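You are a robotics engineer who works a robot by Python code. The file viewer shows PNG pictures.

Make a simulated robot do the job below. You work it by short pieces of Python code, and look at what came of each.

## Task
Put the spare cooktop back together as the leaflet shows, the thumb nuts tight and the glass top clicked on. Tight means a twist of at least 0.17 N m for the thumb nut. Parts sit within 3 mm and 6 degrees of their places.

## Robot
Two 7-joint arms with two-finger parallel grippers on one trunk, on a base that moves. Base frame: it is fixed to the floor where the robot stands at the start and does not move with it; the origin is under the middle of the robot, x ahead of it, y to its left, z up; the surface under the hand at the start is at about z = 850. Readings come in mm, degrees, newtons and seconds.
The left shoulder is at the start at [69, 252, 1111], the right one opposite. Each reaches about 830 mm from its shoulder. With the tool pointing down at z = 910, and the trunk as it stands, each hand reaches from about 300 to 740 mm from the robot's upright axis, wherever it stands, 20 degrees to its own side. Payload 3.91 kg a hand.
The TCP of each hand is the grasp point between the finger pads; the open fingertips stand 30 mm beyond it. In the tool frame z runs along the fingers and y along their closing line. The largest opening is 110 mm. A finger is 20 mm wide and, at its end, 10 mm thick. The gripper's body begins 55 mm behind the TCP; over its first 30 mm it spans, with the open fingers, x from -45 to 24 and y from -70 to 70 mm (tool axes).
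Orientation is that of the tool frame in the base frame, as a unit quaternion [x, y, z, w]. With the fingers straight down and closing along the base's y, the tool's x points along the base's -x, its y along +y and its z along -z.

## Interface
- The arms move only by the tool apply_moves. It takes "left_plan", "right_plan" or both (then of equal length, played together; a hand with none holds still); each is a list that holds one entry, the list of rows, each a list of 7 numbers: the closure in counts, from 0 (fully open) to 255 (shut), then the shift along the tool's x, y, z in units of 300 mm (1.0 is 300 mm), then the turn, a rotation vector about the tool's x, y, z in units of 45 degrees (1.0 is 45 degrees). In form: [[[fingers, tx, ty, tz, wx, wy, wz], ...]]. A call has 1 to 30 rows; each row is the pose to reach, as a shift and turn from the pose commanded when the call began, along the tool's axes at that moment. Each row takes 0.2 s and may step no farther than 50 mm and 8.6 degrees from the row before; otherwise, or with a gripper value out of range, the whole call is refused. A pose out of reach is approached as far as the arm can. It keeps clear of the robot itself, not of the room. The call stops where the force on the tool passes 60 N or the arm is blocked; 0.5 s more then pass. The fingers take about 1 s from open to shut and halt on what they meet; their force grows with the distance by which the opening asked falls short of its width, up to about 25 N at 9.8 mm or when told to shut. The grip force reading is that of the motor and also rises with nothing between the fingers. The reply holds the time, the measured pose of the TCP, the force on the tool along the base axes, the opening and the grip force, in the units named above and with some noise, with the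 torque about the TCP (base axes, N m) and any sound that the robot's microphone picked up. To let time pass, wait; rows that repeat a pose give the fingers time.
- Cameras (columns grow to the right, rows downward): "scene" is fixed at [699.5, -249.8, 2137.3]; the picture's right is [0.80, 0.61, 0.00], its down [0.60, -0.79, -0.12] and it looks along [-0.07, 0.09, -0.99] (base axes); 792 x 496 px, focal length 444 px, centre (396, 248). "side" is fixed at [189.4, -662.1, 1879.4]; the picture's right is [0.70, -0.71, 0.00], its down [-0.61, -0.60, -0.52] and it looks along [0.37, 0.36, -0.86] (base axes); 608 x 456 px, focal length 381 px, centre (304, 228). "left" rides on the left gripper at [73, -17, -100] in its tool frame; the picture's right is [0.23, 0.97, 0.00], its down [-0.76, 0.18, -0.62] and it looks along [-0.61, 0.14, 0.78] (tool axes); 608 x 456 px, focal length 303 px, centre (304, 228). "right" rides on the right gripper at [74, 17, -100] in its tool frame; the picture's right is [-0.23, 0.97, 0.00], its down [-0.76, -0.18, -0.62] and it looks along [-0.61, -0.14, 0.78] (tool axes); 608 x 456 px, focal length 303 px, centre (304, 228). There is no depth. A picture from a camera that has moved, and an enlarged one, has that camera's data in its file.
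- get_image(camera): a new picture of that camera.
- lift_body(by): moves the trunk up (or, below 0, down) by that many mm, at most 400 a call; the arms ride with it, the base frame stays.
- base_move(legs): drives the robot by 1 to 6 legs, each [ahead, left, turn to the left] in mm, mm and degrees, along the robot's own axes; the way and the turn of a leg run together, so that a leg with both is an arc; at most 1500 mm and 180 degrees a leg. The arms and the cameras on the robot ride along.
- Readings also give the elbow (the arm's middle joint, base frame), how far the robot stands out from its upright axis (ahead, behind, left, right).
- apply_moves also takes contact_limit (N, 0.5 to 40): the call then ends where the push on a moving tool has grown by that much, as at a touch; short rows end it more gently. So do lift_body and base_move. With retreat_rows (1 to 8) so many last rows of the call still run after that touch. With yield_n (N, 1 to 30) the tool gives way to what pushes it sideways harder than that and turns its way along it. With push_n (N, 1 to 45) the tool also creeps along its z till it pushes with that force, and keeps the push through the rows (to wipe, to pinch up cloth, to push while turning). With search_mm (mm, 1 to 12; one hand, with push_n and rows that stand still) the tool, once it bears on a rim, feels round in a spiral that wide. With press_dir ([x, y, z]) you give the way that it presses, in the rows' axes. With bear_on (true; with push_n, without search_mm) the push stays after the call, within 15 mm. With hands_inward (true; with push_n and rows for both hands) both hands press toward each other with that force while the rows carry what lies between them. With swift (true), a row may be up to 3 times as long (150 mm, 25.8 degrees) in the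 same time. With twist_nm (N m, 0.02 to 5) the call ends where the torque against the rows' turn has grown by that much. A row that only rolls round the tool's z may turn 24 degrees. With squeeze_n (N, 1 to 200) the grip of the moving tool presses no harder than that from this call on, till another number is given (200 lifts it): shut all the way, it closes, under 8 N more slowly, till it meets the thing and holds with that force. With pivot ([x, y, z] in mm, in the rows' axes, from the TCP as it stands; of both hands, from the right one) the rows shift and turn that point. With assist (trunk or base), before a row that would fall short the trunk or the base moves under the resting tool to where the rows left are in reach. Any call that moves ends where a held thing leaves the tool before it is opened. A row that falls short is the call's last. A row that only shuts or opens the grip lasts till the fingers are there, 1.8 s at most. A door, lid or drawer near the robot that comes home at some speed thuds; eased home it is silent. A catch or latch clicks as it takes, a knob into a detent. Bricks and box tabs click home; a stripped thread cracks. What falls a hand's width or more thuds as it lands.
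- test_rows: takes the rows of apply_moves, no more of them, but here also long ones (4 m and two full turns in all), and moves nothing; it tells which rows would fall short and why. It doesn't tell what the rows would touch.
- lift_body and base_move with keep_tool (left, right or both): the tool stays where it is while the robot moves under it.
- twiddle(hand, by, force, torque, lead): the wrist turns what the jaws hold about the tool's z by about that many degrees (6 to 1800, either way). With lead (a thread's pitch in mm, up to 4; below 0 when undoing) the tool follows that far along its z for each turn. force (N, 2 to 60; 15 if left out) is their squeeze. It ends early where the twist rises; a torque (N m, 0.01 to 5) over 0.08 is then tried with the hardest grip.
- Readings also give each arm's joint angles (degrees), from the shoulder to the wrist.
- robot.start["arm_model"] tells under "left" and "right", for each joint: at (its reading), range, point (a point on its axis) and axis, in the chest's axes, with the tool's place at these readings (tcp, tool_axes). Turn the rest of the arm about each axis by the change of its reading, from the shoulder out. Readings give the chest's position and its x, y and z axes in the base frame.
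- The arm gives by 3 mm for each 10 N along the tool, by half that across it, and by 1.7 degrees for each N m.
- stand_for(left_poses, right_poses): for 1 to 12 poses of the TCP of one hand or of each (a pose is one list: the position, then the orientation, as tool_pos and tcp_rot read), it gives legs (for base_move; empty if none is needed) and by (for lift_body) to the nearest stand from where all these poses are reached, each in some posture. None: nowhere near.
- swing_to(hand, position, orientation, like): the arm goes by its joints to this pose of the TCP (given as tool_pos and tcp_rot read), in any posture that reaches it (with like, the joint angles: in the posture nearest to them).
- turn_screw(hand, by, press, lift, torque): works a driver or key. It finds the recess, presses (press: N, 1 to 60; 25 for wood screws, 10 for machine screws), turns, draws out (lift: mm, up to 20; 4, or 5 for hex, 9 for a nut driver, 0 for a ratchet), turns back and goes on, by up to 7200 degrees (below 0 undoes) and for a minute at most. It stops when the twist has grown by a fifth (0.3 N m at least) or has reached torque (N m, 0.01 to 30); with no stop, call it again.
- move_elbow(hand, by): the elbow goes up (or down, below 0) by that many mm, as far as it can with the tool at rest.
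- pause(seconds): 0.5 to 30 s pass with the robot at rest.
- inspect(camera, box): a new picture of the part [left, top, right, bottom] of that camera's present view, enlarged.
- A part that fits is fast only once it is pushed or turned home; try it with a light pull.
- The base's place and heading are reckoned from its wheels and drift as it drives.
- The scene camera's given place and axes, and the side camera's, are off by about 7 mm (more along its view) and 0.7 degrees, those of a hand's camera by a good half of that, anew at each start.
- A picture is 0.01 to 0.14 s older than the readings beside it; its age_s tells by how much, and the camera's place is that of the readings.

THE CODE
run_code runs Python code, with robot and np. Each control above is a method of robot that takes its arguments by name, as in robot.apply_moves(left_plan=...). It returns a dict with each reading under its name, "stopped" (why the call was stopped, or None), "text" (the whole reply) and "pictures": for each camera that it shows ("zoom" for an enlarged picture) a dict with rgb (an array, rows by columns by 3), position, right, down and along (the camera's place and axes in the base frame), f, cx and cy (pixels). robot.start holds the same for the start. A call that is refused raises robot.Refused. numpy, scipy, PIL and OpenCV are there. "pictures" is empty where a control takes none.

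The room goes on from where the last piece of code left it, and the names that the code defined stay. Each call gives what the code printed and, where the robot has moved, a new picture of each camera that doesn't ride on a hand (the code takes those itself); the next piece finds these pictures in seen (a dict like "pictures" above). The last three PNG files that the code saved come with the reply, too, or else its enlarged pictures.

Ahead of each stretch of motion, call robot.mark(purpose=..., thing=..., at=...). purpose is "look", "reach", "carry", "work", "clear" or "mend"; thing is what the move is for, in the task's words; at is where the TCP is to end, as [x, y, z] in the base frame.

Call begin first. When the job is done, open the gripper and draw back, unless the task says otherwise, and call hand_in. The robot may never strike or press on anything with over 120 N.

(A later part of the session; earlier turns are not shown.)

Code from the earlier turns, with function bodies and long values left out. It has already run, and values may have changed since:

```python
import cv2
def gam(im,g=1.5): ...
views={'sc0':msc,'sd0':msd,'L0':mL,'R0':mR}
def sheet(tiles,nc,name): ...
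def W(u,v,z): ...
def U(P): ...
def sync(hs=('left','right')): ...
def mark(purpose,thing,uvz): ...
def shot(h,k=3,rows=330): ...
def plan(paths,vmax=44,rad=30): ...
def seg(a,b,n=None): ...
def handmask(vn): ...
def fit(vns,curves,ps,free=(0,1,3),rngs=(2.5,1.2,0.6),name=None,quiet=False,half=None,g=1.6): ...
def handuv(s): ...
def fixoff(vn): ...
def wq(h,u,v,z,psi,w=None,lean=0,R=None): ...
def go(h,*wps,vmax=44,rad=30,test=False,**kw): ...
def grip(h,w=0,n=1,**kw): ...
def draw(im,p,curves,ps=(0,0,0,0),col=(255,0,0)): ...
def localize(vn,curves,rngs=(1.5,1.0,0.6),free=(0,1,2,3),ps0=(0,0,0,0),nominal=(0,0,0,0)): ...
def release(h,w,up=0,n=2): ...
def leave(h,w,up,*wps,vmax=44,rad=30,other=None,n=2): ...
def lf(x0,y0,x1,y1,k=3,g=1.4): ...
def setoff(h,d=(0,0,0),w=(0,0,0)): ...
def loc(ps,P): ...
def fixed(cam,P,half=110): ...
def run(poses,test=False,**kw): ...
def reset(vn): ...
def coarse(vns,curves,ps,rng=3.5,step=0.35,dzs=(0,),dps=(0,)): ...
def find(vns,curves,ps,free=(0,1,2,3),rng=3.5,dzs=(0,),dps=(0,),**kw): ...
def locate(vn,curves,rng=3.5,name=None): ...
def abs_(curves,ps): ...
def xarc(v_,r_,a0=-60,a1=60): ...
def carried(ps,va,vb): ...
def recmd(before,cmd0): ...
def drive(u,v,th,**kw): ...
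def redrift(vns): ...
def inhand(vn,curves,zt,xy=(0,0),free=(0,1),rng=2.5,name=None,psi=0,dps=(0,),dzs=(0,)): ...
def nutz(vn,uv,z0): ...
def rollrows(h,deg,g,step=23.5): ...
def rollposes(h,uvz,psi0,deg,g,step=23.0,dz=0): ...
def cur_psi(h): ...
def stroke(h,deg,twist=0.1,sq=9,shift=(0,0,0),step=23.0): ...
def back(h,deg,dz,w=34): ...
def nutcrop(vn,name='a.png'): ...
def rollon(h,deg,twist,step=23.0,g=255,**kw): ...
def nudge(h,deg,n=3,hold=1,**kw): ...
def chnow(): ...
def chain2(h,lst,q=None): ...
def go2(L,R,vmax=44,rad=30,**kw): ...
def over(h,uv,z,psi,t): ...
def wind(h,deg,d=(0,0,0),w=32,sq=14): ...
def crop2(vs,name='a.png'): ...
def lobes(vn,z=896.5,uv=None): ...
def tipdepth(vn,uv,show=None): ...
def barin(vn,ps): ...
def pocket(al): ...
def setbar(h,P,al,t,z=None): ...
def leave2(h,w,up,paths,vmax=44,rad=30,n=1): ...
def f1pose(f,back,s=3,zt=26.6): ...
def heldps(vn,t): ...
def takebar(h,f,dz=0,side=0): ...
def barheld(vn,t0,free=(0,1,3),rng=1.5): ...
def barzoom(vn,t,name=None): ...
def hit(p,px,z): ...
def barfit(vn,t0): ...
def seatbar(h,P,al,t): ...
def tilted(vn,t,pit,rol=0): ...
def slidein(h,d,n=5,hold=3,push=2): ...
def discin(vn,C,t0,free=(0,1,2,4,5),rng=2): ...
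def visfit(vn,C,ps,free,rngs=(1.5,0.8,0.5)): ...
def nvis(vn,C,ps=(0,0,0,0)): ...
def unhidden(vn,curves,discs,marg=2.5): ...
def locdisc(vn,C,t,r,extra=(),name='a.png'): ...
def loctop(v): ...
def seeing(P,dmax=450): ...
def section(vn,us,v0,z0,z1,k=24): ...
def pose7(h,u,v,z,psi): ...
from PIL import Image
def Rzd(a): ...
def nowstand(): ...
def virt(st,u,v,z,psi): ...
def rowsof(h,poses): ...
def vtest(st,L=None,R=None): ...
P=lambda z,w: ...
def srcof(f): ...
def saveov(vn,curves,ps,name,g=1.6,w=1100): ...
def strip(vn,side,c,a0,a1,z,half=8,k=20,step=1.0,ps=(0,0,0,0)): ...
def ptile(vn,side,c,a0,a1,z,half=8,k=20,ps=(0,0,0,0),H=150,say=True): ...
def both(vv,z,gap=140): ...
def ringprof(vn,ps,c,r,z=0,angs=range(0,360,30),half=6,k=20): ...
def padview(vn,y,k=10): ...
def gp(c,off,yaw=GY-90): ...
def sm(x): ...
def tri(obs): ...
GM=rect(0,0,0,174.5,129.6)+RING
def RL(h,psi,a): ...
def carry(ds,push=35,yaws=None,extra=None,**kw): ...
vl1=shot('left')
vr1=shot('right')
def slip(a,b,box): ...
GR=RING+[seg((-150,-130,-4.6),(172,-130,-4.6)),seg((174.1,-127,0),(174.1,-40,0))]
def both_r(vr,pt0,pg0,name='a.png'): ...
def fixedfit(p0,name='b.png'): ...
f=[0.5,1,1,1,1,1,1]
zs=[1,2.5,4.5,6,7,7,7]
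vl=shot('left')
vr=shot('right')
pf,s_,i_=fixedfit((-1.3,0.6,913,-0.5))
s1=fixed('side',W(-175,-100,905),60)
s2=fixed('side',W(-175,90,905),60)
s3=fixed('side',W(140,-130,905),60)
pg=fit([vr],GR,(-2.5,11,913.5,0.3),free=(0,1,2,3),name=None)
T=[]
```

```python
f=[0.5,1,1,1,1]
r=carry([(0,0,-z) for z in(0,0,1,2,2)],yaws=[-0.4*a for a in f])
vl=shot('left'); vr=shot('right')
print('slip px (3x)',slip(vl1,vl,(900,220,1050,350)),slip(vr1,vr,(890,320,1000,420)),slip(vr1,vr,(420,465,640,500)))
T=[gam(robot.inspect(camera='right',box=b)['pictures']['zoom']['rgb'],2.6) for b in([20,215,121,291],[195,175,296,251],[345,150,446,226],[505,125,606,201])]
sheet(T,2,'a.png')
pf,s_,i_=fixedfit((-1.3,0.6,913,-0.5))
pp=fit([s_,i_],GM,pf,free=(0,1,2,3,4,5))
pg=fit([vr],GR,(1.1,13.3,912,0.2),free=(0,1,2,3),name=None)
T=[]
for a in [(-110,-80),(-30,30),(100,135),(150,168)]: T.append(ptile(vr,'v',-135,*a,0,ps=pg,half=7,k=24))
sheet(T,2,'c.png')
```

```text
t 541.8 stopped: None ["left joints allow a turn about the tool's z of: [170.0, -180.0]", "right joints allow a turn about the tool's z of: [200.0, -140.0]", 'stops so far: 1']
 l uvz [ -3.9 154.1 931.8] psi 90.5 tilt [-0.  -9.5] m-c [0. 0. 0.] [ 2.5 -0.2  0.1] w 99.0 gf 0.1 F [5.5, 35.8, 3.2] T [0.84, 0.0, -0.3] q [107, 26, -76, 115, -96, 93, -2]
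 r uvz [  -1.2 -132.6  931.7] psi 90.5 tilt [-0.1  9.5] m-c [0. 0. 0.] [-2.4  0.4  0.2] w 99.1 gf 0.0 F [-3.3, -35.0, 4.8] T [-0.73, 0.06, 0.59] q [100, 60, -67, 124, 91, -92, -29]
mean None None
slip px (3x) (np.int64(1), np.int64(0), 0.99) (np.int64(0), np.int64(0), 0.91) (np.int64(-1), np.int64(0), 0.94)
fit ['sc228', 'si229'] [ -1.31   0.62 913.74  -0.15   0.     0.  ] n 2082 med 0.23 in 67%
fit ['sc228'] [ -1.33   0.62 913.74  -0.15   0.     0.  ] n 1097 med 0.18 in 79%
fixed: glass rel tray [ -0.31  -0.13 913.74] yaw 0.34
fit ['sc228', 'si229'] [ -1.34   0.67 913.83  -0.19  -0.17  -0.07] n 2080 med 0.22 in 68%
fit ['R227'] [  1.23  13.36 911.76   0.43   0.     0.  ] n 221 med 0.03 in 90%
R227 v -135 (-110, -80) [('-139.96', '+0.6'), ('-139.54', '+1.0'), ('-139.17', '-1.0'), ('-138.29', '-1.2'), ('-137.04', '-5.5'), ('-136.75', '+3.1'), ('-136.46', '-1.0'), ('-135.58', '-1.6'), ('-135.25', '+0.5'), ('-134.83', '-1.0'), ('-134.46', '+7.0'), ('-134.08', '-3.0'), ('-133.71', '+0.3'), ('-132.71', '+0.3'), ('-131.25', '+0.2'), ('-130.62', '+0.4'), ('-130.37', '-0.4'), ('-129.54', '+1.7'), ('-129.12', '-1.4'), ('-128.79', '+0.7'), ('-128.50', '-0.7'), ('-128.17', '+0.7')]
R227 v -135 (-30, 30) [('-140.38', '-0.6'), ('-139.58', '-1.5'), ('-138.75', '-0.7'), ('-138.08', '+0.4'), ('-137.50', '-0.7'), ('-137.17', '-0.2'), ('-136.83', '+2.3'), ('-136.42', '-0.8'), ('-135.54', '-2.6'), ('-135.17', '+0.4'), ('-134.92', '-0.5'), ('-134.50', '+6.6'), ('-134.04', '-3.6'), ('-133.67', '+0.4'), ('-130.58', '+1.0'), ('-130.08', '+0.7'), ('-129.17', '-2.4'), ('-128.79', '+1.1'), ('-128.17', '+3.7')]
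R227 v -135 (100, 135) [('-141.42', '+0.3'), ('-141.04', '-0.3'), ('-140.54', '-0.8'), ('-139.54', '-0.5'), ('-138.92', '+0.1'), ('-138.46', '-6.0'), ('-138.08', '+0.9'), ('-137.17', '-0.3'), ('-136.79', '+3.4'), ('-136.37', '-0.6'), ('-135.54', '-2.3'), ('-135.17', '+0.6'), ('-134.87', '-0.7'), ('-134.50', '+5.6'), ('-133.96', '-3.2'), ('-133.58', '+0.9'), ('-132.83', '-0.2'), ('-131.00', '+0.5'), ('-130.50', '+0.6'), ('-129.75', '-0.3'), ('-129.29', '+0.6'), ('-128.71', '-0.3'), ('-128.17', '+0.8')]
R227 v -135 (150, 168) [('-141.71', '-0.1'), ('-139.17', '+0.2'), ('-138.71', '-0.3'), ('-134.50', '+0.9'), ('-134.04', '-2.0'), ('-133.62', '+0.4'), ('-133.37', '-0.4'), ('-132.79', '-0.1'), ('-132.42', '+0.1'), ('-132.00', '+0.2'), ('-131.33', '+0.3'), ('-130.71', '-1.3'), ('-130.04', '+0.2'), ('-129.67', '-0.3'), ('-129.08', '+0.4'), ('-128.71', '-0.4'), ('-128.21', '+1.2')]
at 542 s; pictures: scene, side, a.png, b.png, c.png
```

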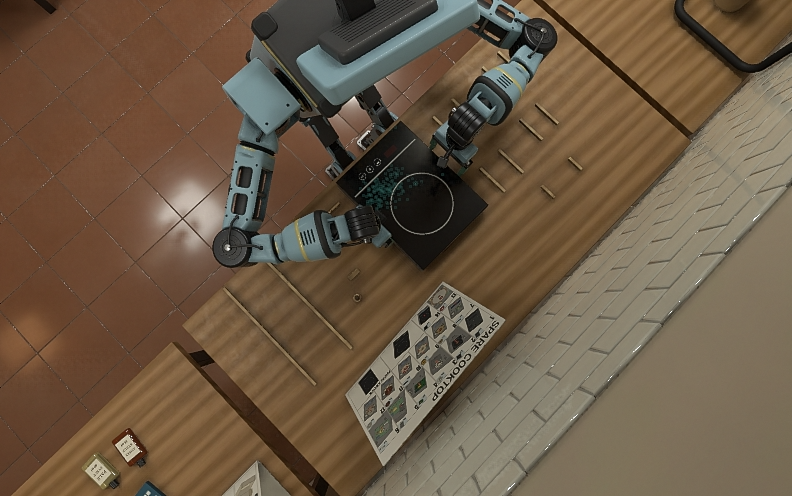

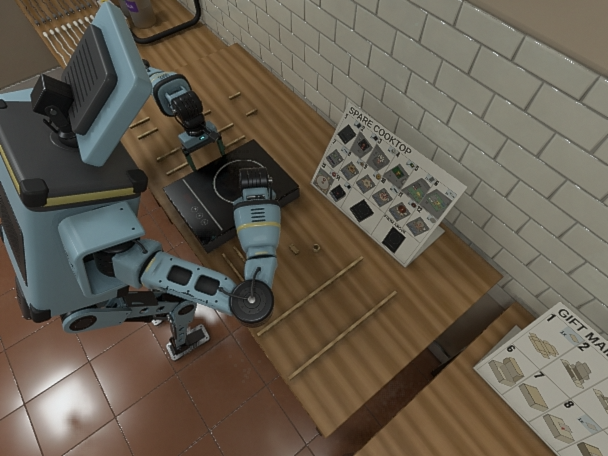

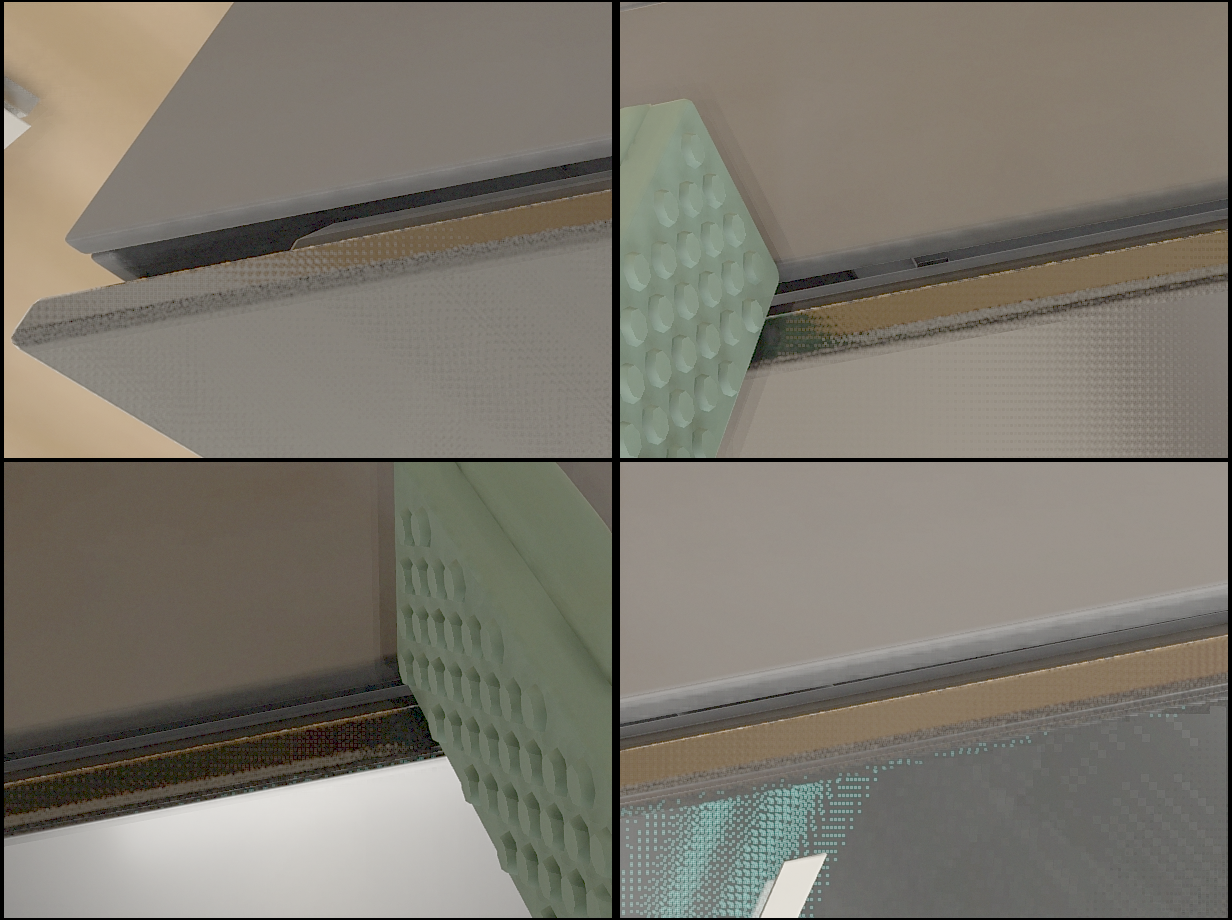

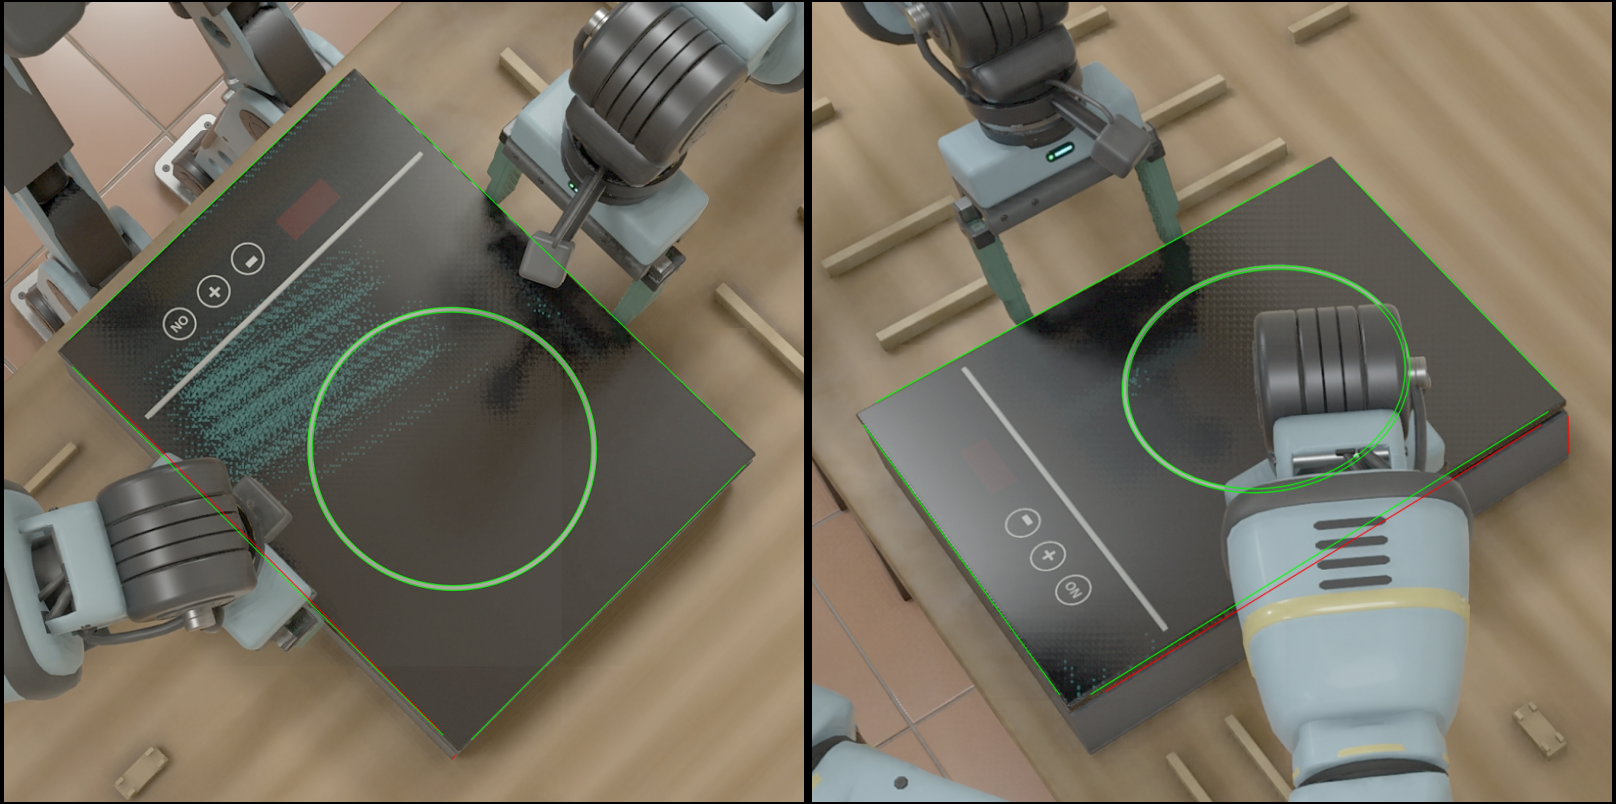

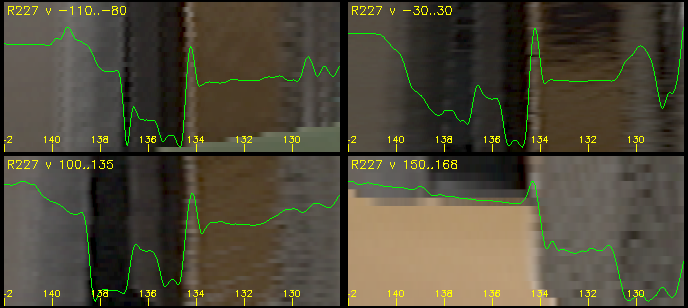

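```python
mark('clear','glass top',(0,-155,932))
o=[2,4,5.3,6.3,7.2,8.2,10,14]
r=carry([(0,0,z) for z in(0.6,1,1,1,1,1,1,1)],push=0,extra={'left':[(0,x,0) for x in o],'right':[(0,-x,0) for x in o]})
print([l for l in r['text'].split('\n') if 'heard' in l])
vl=shot('left'); vr=shot('right')
Image.fromarray(gam(views[vr]['rgb'],2.0)).resize((1400,760),Image.LANCZOS).save('a.png')
pf,s_,i_=fixedfit((-1.3,0.6,910,-0.3))
pp=fit([s_,i_],GM,pf,free=(0,1,2,3,4,5))
```

```text
t 543.9 stopped: None ["left joints allow a turn about the tool's z of: [170.0, -180.0]", "right joints allow a turn about the tool's z of: [200.0, -140.0]", 'stops so far: 1']
 l uvz [ -5.6 157.1 932.5] psi 90.4 tilt [  0.1 -12. ] m-c [0. 0. 0.] [-0.1  0.1  0.1] w 99.0 gf 0.0 F [-0.4, 0.0, 0.6] T [0.02, 0.06, 0.04] q [106, 28, -75, 117, -96, 91, -2]
 r uvz [  -3.3 -136.1  932.2] psi 90.1 tilt [-0.1 11.8] m-c [0. 0. 0.] [-0.2  0.1 -0.2] w 99.7 gf 0.1 F [-0.4, -1.6, 2.1] T [0.02, 0.05, 0.11] q [100, 62, -66, 124, 92, -90, -30]
mean None None
[]
fit ['sc232', 'si233'] [ -1.23   0.89 908.48  -0.46   0.     0.  ] n 2065 med 0.23 in 69%
fit ['sc232'] [ -1.23   0.91 908.48  -0.47   0.     0.  ] n 1082 med 0.19 in 80%
fixed: glass rel tray [ -0.23   0.14 908.48] yaw 0.03
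fit ['sc232', 'si233'] [ -1.25   0.93 908.76  -0.5   -0.2    0.04] n 2071 med 0.22 in 68%
at 544 s; pictures: scene, side, a.png, b.png
```

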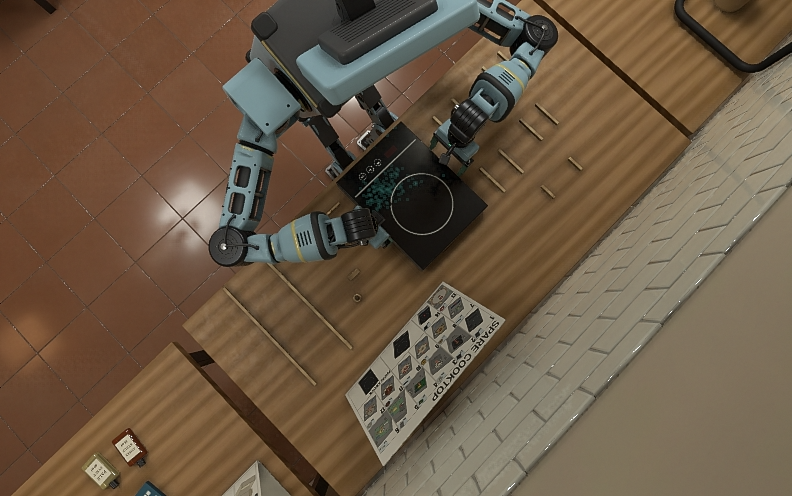

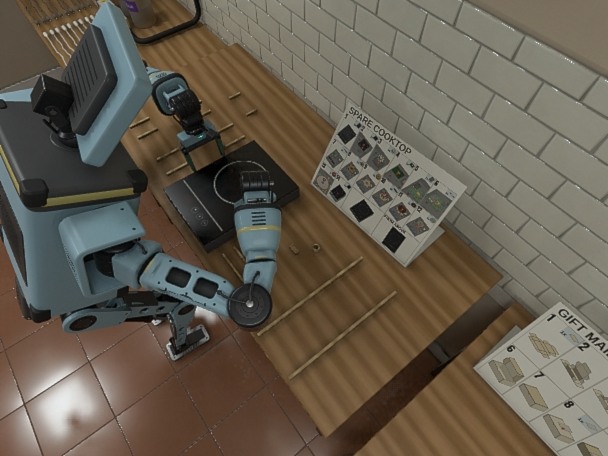

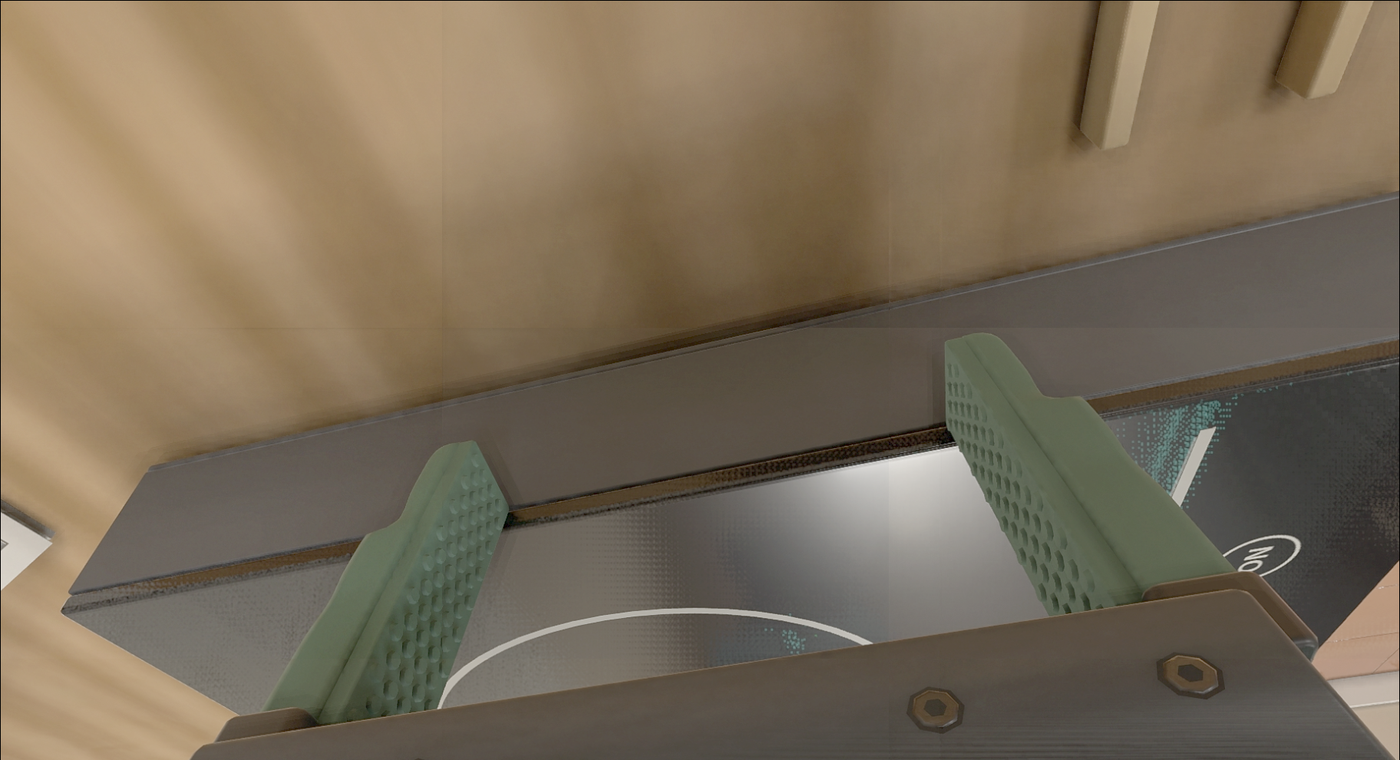

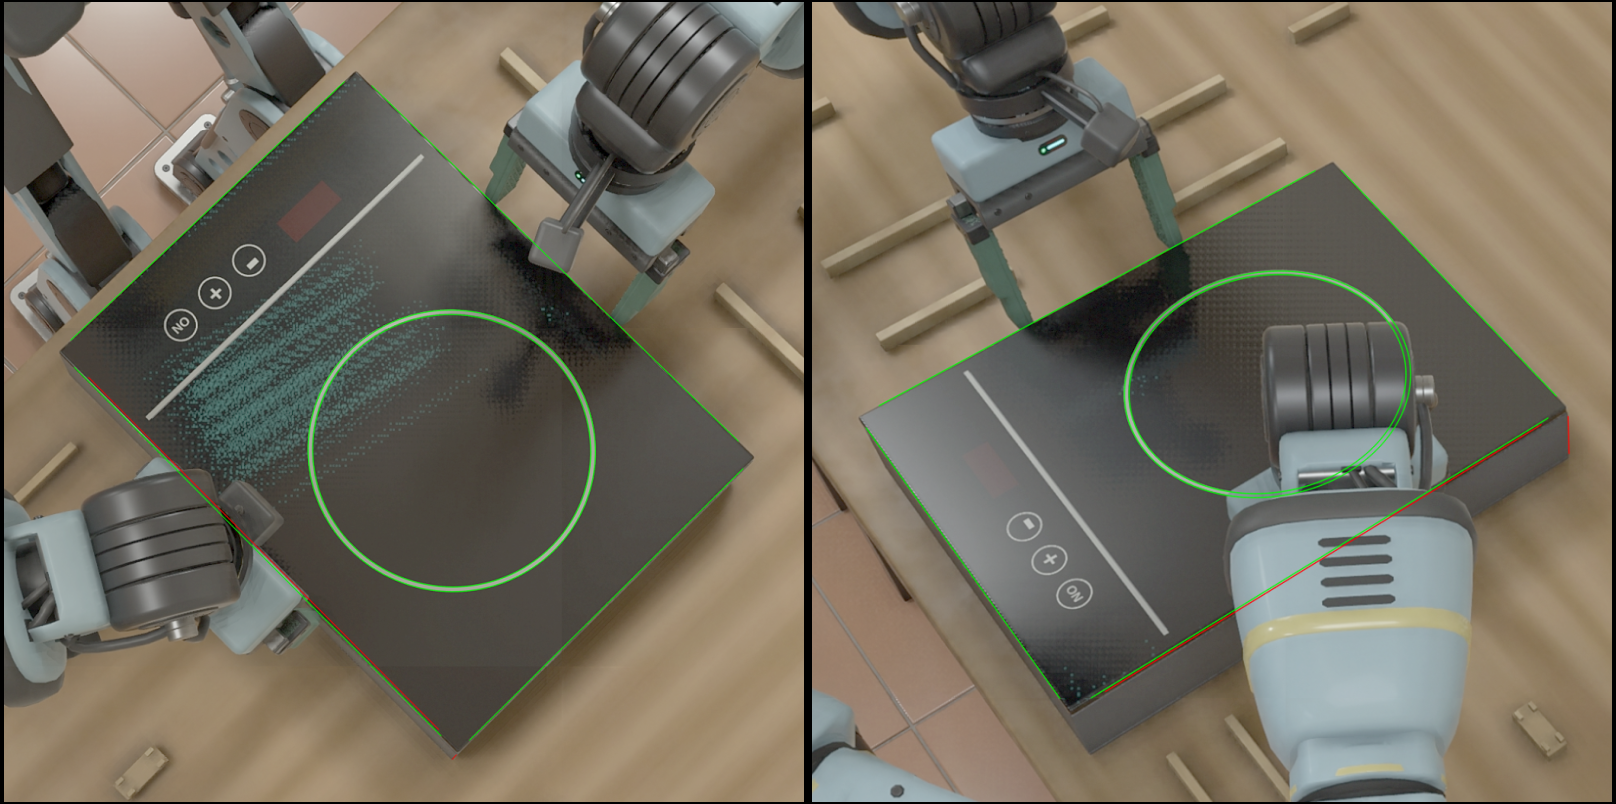

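```python
sync(); setoff('left'); setoff('right')
c=np.array([-4.3,10.5]); Y=90.2
def hp(h,off,z,a): s=1 if h=='left' else -1; return wq(h,c[0],c[1]+s*off,z,Y,100,R=RL(h,Y,a))
paths={h:[hp(h,150,938,12),hp(h,146,951,8),hp(h,108,951,0),hp(h,105,943,0)] for h in('left','right')}
mark('work','glass top',(0,-105,939))
r=run(plan(paths,16,8))
r=run({h:[hp(h,105,943,0)]*8 for h in('left','right')},push_n=20)
print([l for l in r['text'].split('\n') if 'heard' in l], r['left_mean force'], r['right_mean force'])
pf,s_,i_=fixedfit((-1.3,0.8,908.4,-0.46))
pp=fit([s_,i_],GM,pf,free=(0,1,2,3,4,5))
```

```text
t 545.5 stopped: None ["left joints allow a turn about the tool's z of: [170.0, -170.0]", "right joints allow a turn about the tool's z of: [190.0, -150.0]", 'stops so far: 1']
 l uvz [ -3.4 115.4 941.9] psi 90.3 tilt [0.2 0. ] m-c [ 0.9 -0.3 -1.1] [-0.  -0.2  0.1] w 99.0 gf 0.1 F [-0.2, -0.4, 0.0] T [0.0, 0.02, 0.01] q [115, 15, -82, 107, -92, 97, 2]
 r uvz [ -3.2 -94.3 939.6] psi 90.3 tilt [0.1 0.2] m-c [ 1.1  0.  -3.4] [ 0.2 -0.2  0.1] w 99.7 gf 0.0 F [-0.7, 0.1, 0.1] T [-0.01, 0.01, -0.05] q [105, 49, -70, 124, 88, -102, -18]
t 547.2 stopped: None ["left joints allow a turn about the tool's z of: [170.0, -170.0]", "right joints allow a turn about the tool's z of: [190.0, -150.0]", 'heard: snap', 'stops so far: 1']
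 l uvz [ -4.1 116.  939.8] psi 90.3 tilt [-0.1 -0.2] m-c [ 0.3  0.4 -3.2] [-0.2  0.1  0.1] w 98.5 gf 0.1 F [0.2, -1.4, 18.3] T [0.19, 0.26, -0.03] q [114, 15, -82, 107, -92, 97, 2]
 r uvz [ -3.5 -95.4 940.3] psi 90.3 tilt [0. 0.] m-c [ 0.7 -1.  -2.7] [0.  0.  0.1] w 99.7 gf 0.0 F [0.9, -1.4, 19.8] T [-0.09, 0.34, 0.02] q [105, 49, -70, 124, 87, -102, -18]
['heard: snap'] [0.66, -0.85, 16.92] [1.34, -1.24, 17.56]
fit ['sc234', 'si235'] [ -1.04   0.65 908.55  -0.44   0.     0.  ] n 1961 med 0.23 in 67%
fit ['sc234'] [ -1.     0.64 908.55  -0.4    0.     0.  ] n 1027 med 0.20 in 75%
fixed: glass rel tray [ -0.04  -0.1  908.55] yaw 0.05
fit ['sc234', 'si235'] [ -0.99   0.59 908.49  -0.43   0.11   0.06] n 1977 med 0.24 in 67%
at 547 s; pictures: scene, side, b.png
```

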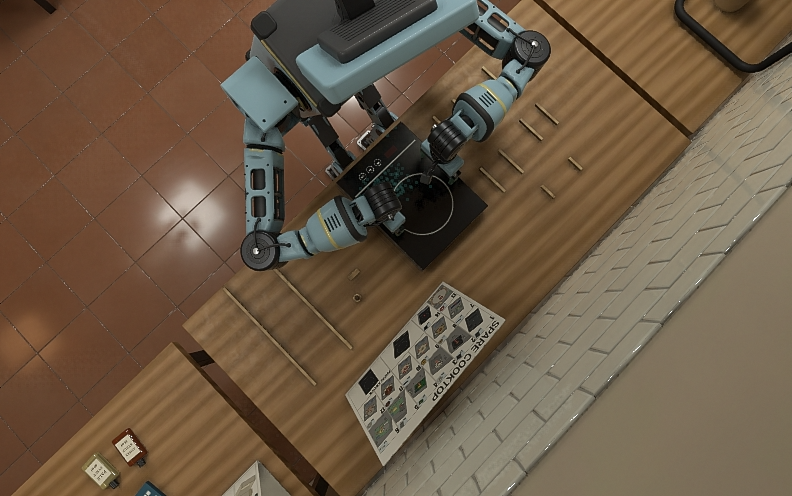

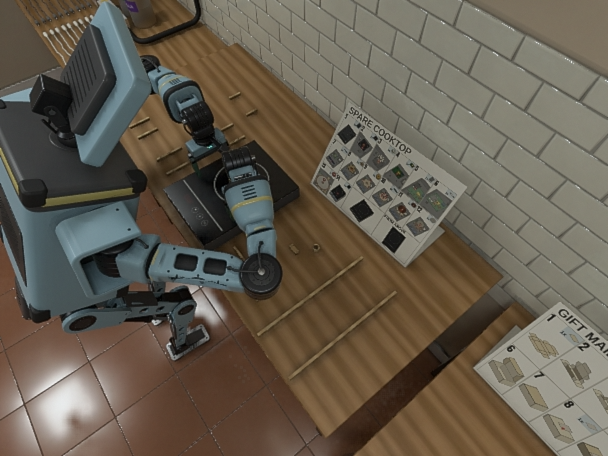

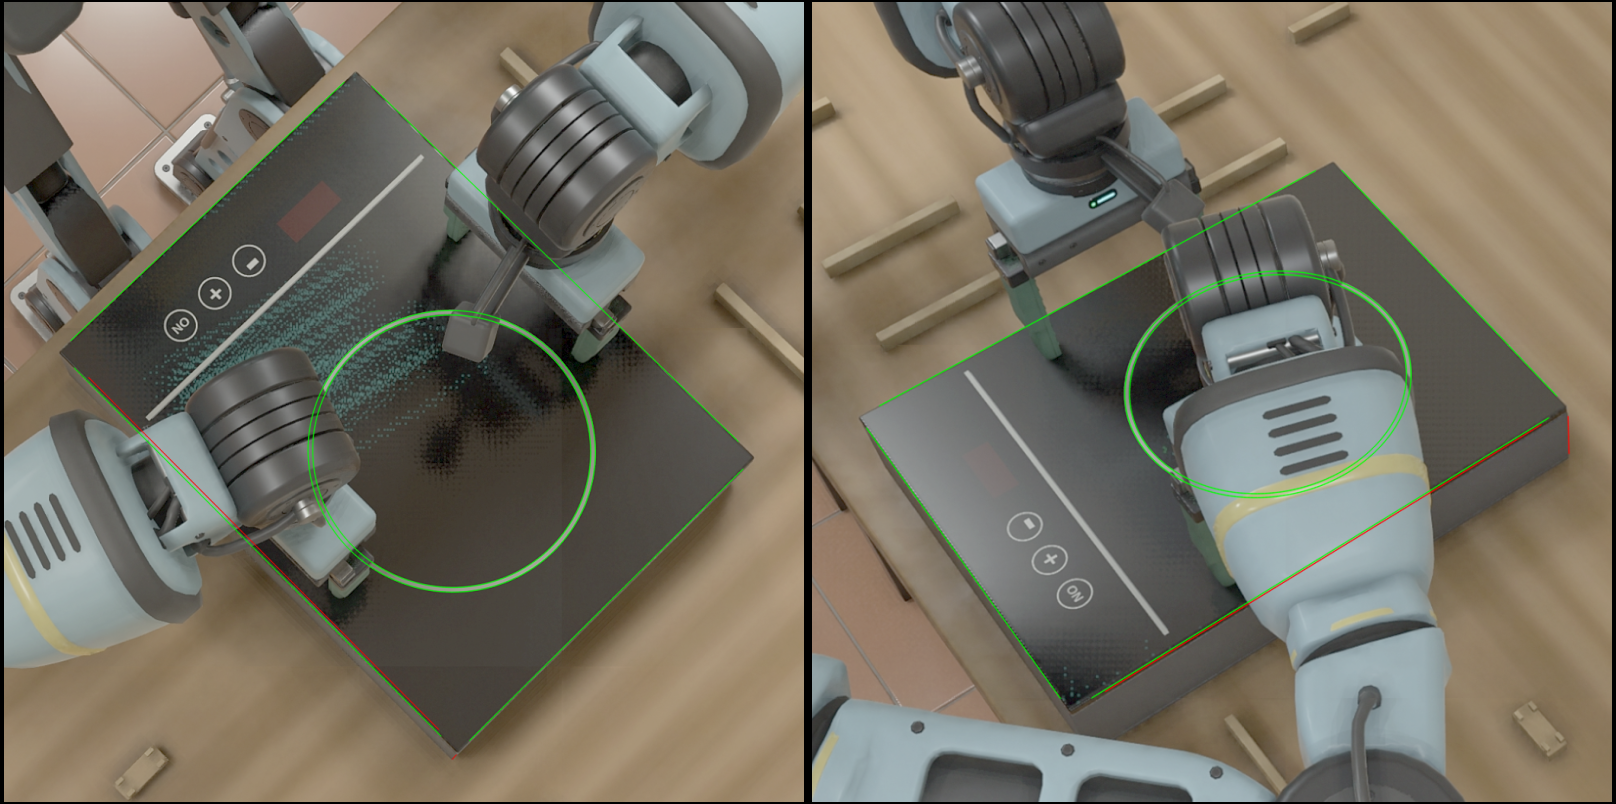

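```python
mark('clear','glass top',(-20,-230,1040))
def hq(h,u,off,z,w): s=1 if h=='left' else -1; return wq(h,u,c[1]+s*off,z,Y,w)
paths={'left':[hq('left',c[0],106,975,100),hq('left',-10,250,1045,110)],'right':[hq('right',c[0],106,975,100),hq('right',-20,235,1045,110)]}
r=run(plan(paths,36,20))
print([l for l in r['text'].split('\n') if 'heard' in l or 'leant' in l])
pf,s_,i_=fixedfit((-1.1,0.7,908.5,-0.45),name='c.png')
pp=fit([s_,i_],GM,pf,free=(0,1,2,3,4,5))
vr=shot('right'); Image.fromarray(gam(views[vr]['rgb'],1.8)).resize((1300,706),Image.LANCZOS).save('b.png')
a=robot.inspect(camera='scene',box=[180,30,620,430])['pictures']['zoom']['rgb']; Image.fromarray(gam(a,1.3)).resize((int(a.shape[1]*1.5),int(a.shape[0]*1.5)),Image.LANCZOS).save('a.png')
```

```text
t 549.4 stopped: None ["left joints allow a turn about the tool's z of: [160.0, -180.0]", "right joints allow a turn about the tool's z of: [210.0, -130.0]", 'stops so far: 1']
 l uvz [  -9.5  260.  1036. ] psi 90.3 tilt [-0.1 -0.2] m-c [ 0.4 -0.6 -9. ] [-0.2  0.2  0.1] w 109.8 gf 0.1 F [-0.8, -0.5, 0.0] T [0.01, 0.0, -0.02] q [124, 39, -76, 120, -77, 103, -7]
 r uvz [ -20.  -222.7 1036.8] psi 90.3 tilt [0. 0.] m-c [ 0.3  1.8 -8.2] [0.  0.  0.1] w 109.5 gf 0.0 F [0.4, -0.5, 0.0] T [0.04, 0.01, -0.03] q [114, 69, -64, 122, 100, -109, -36]
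[]
fit ['sc236', 'si237'] [ -0.97   0.62 908.55  -0.48   0.     0.  ] n 2040 med 0.21 in 70%
fit ['sc236'] [ -0.98   0.62 908.55  -0.47   0.     0.  ] n 1111 med 0.17 in 82%
fixed: glass rel tray [  0.03  -0.13 908.55] yaw 0.01
fit ['sc236', 'si237'] [ -0.97   0.62 908.71  -0.48  -0.08   0.05] n 2041 med 0.20 in 69%
at 549 s; pictures: scene, side, c.png, b.png, a.png
```

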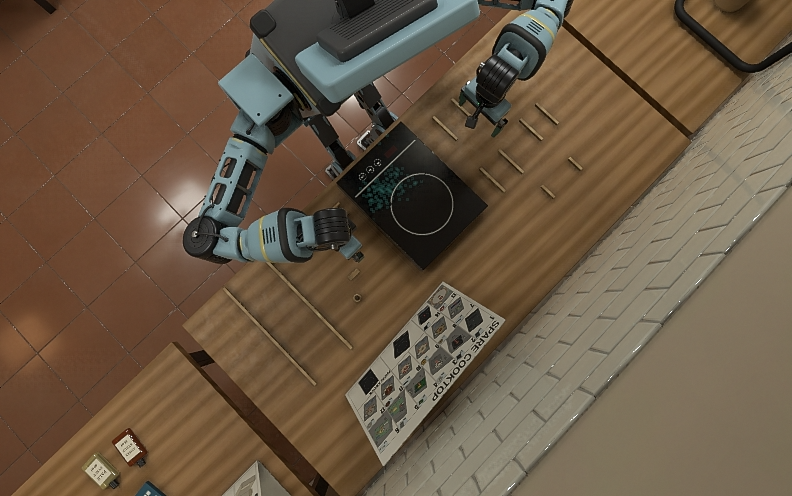

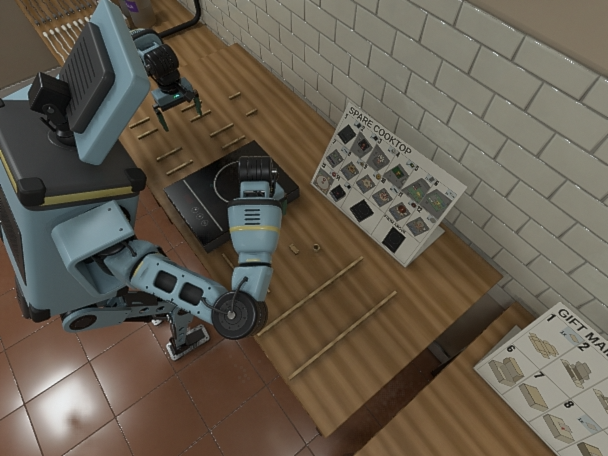

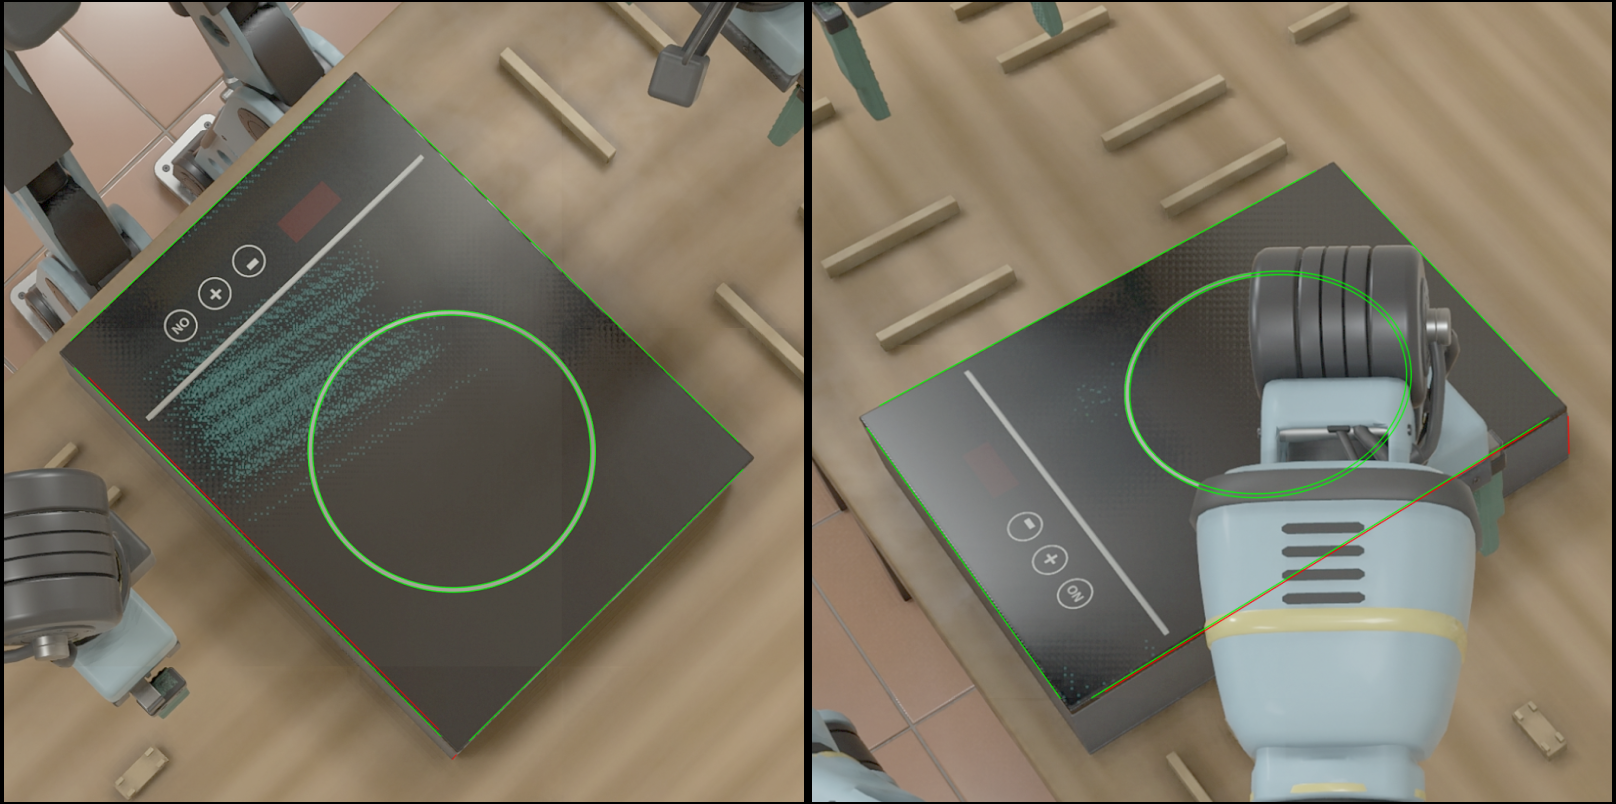

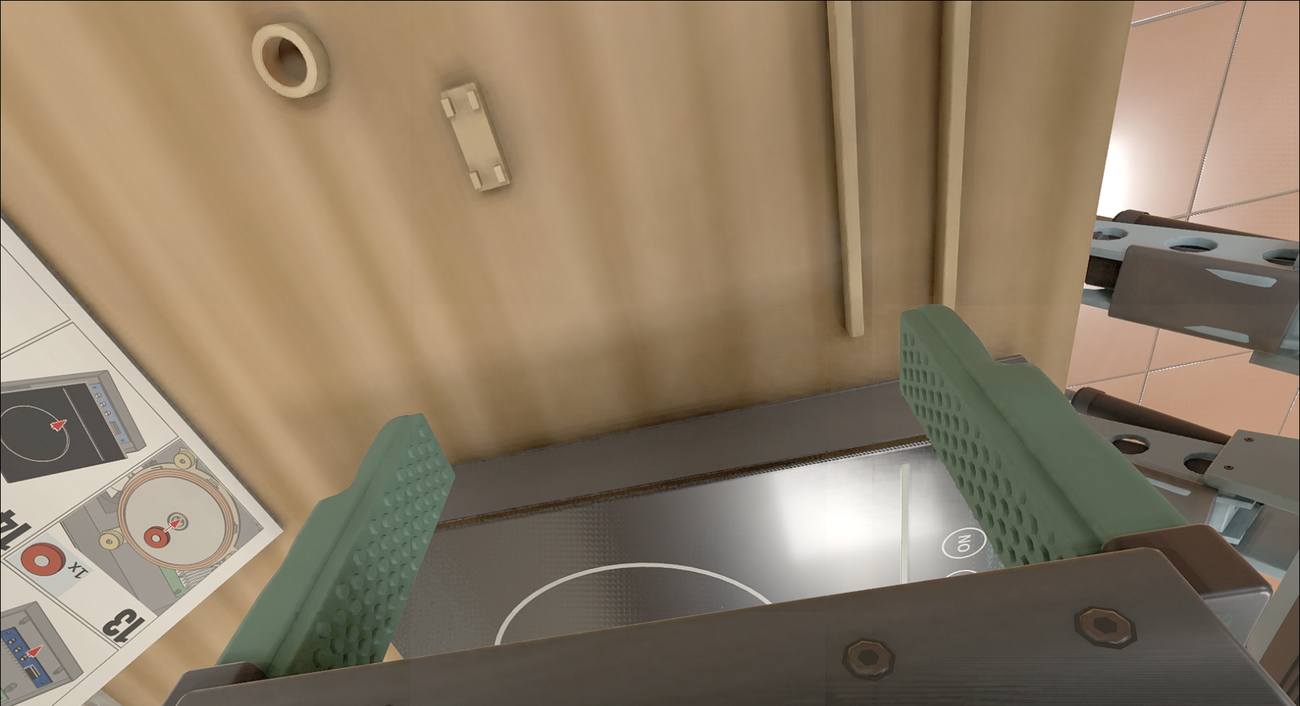

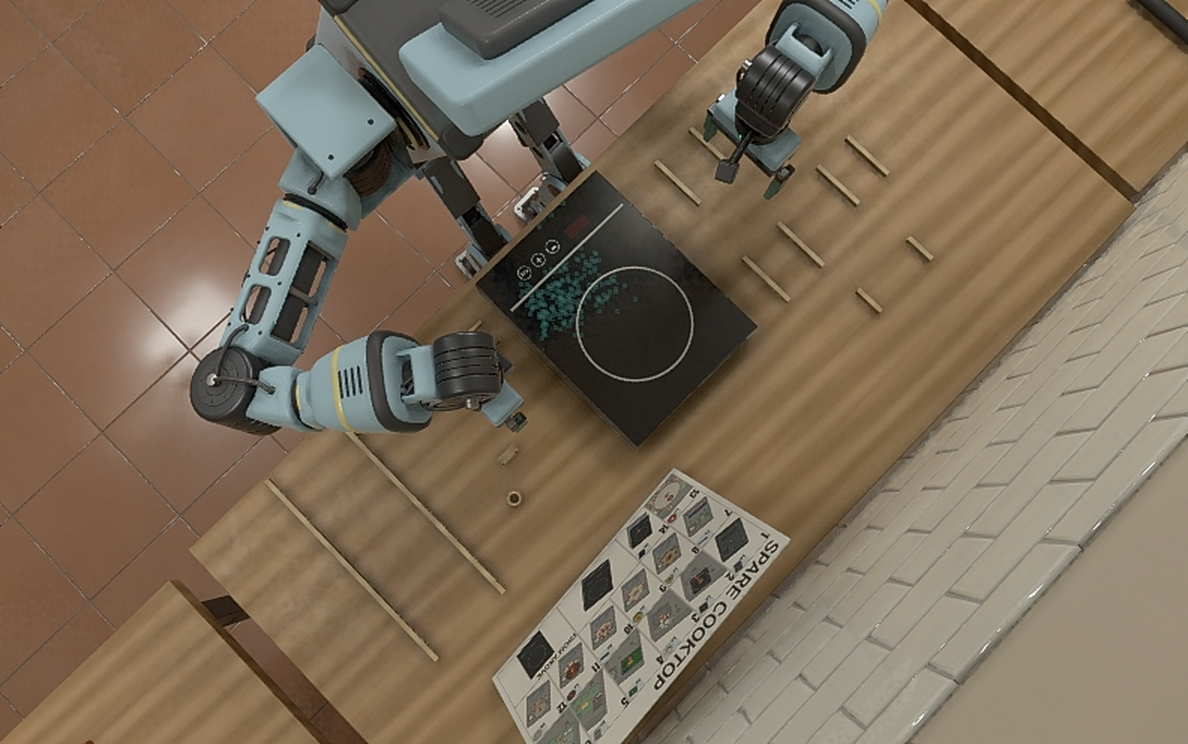

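Request:
hand_in()

```text
Handed in.
```

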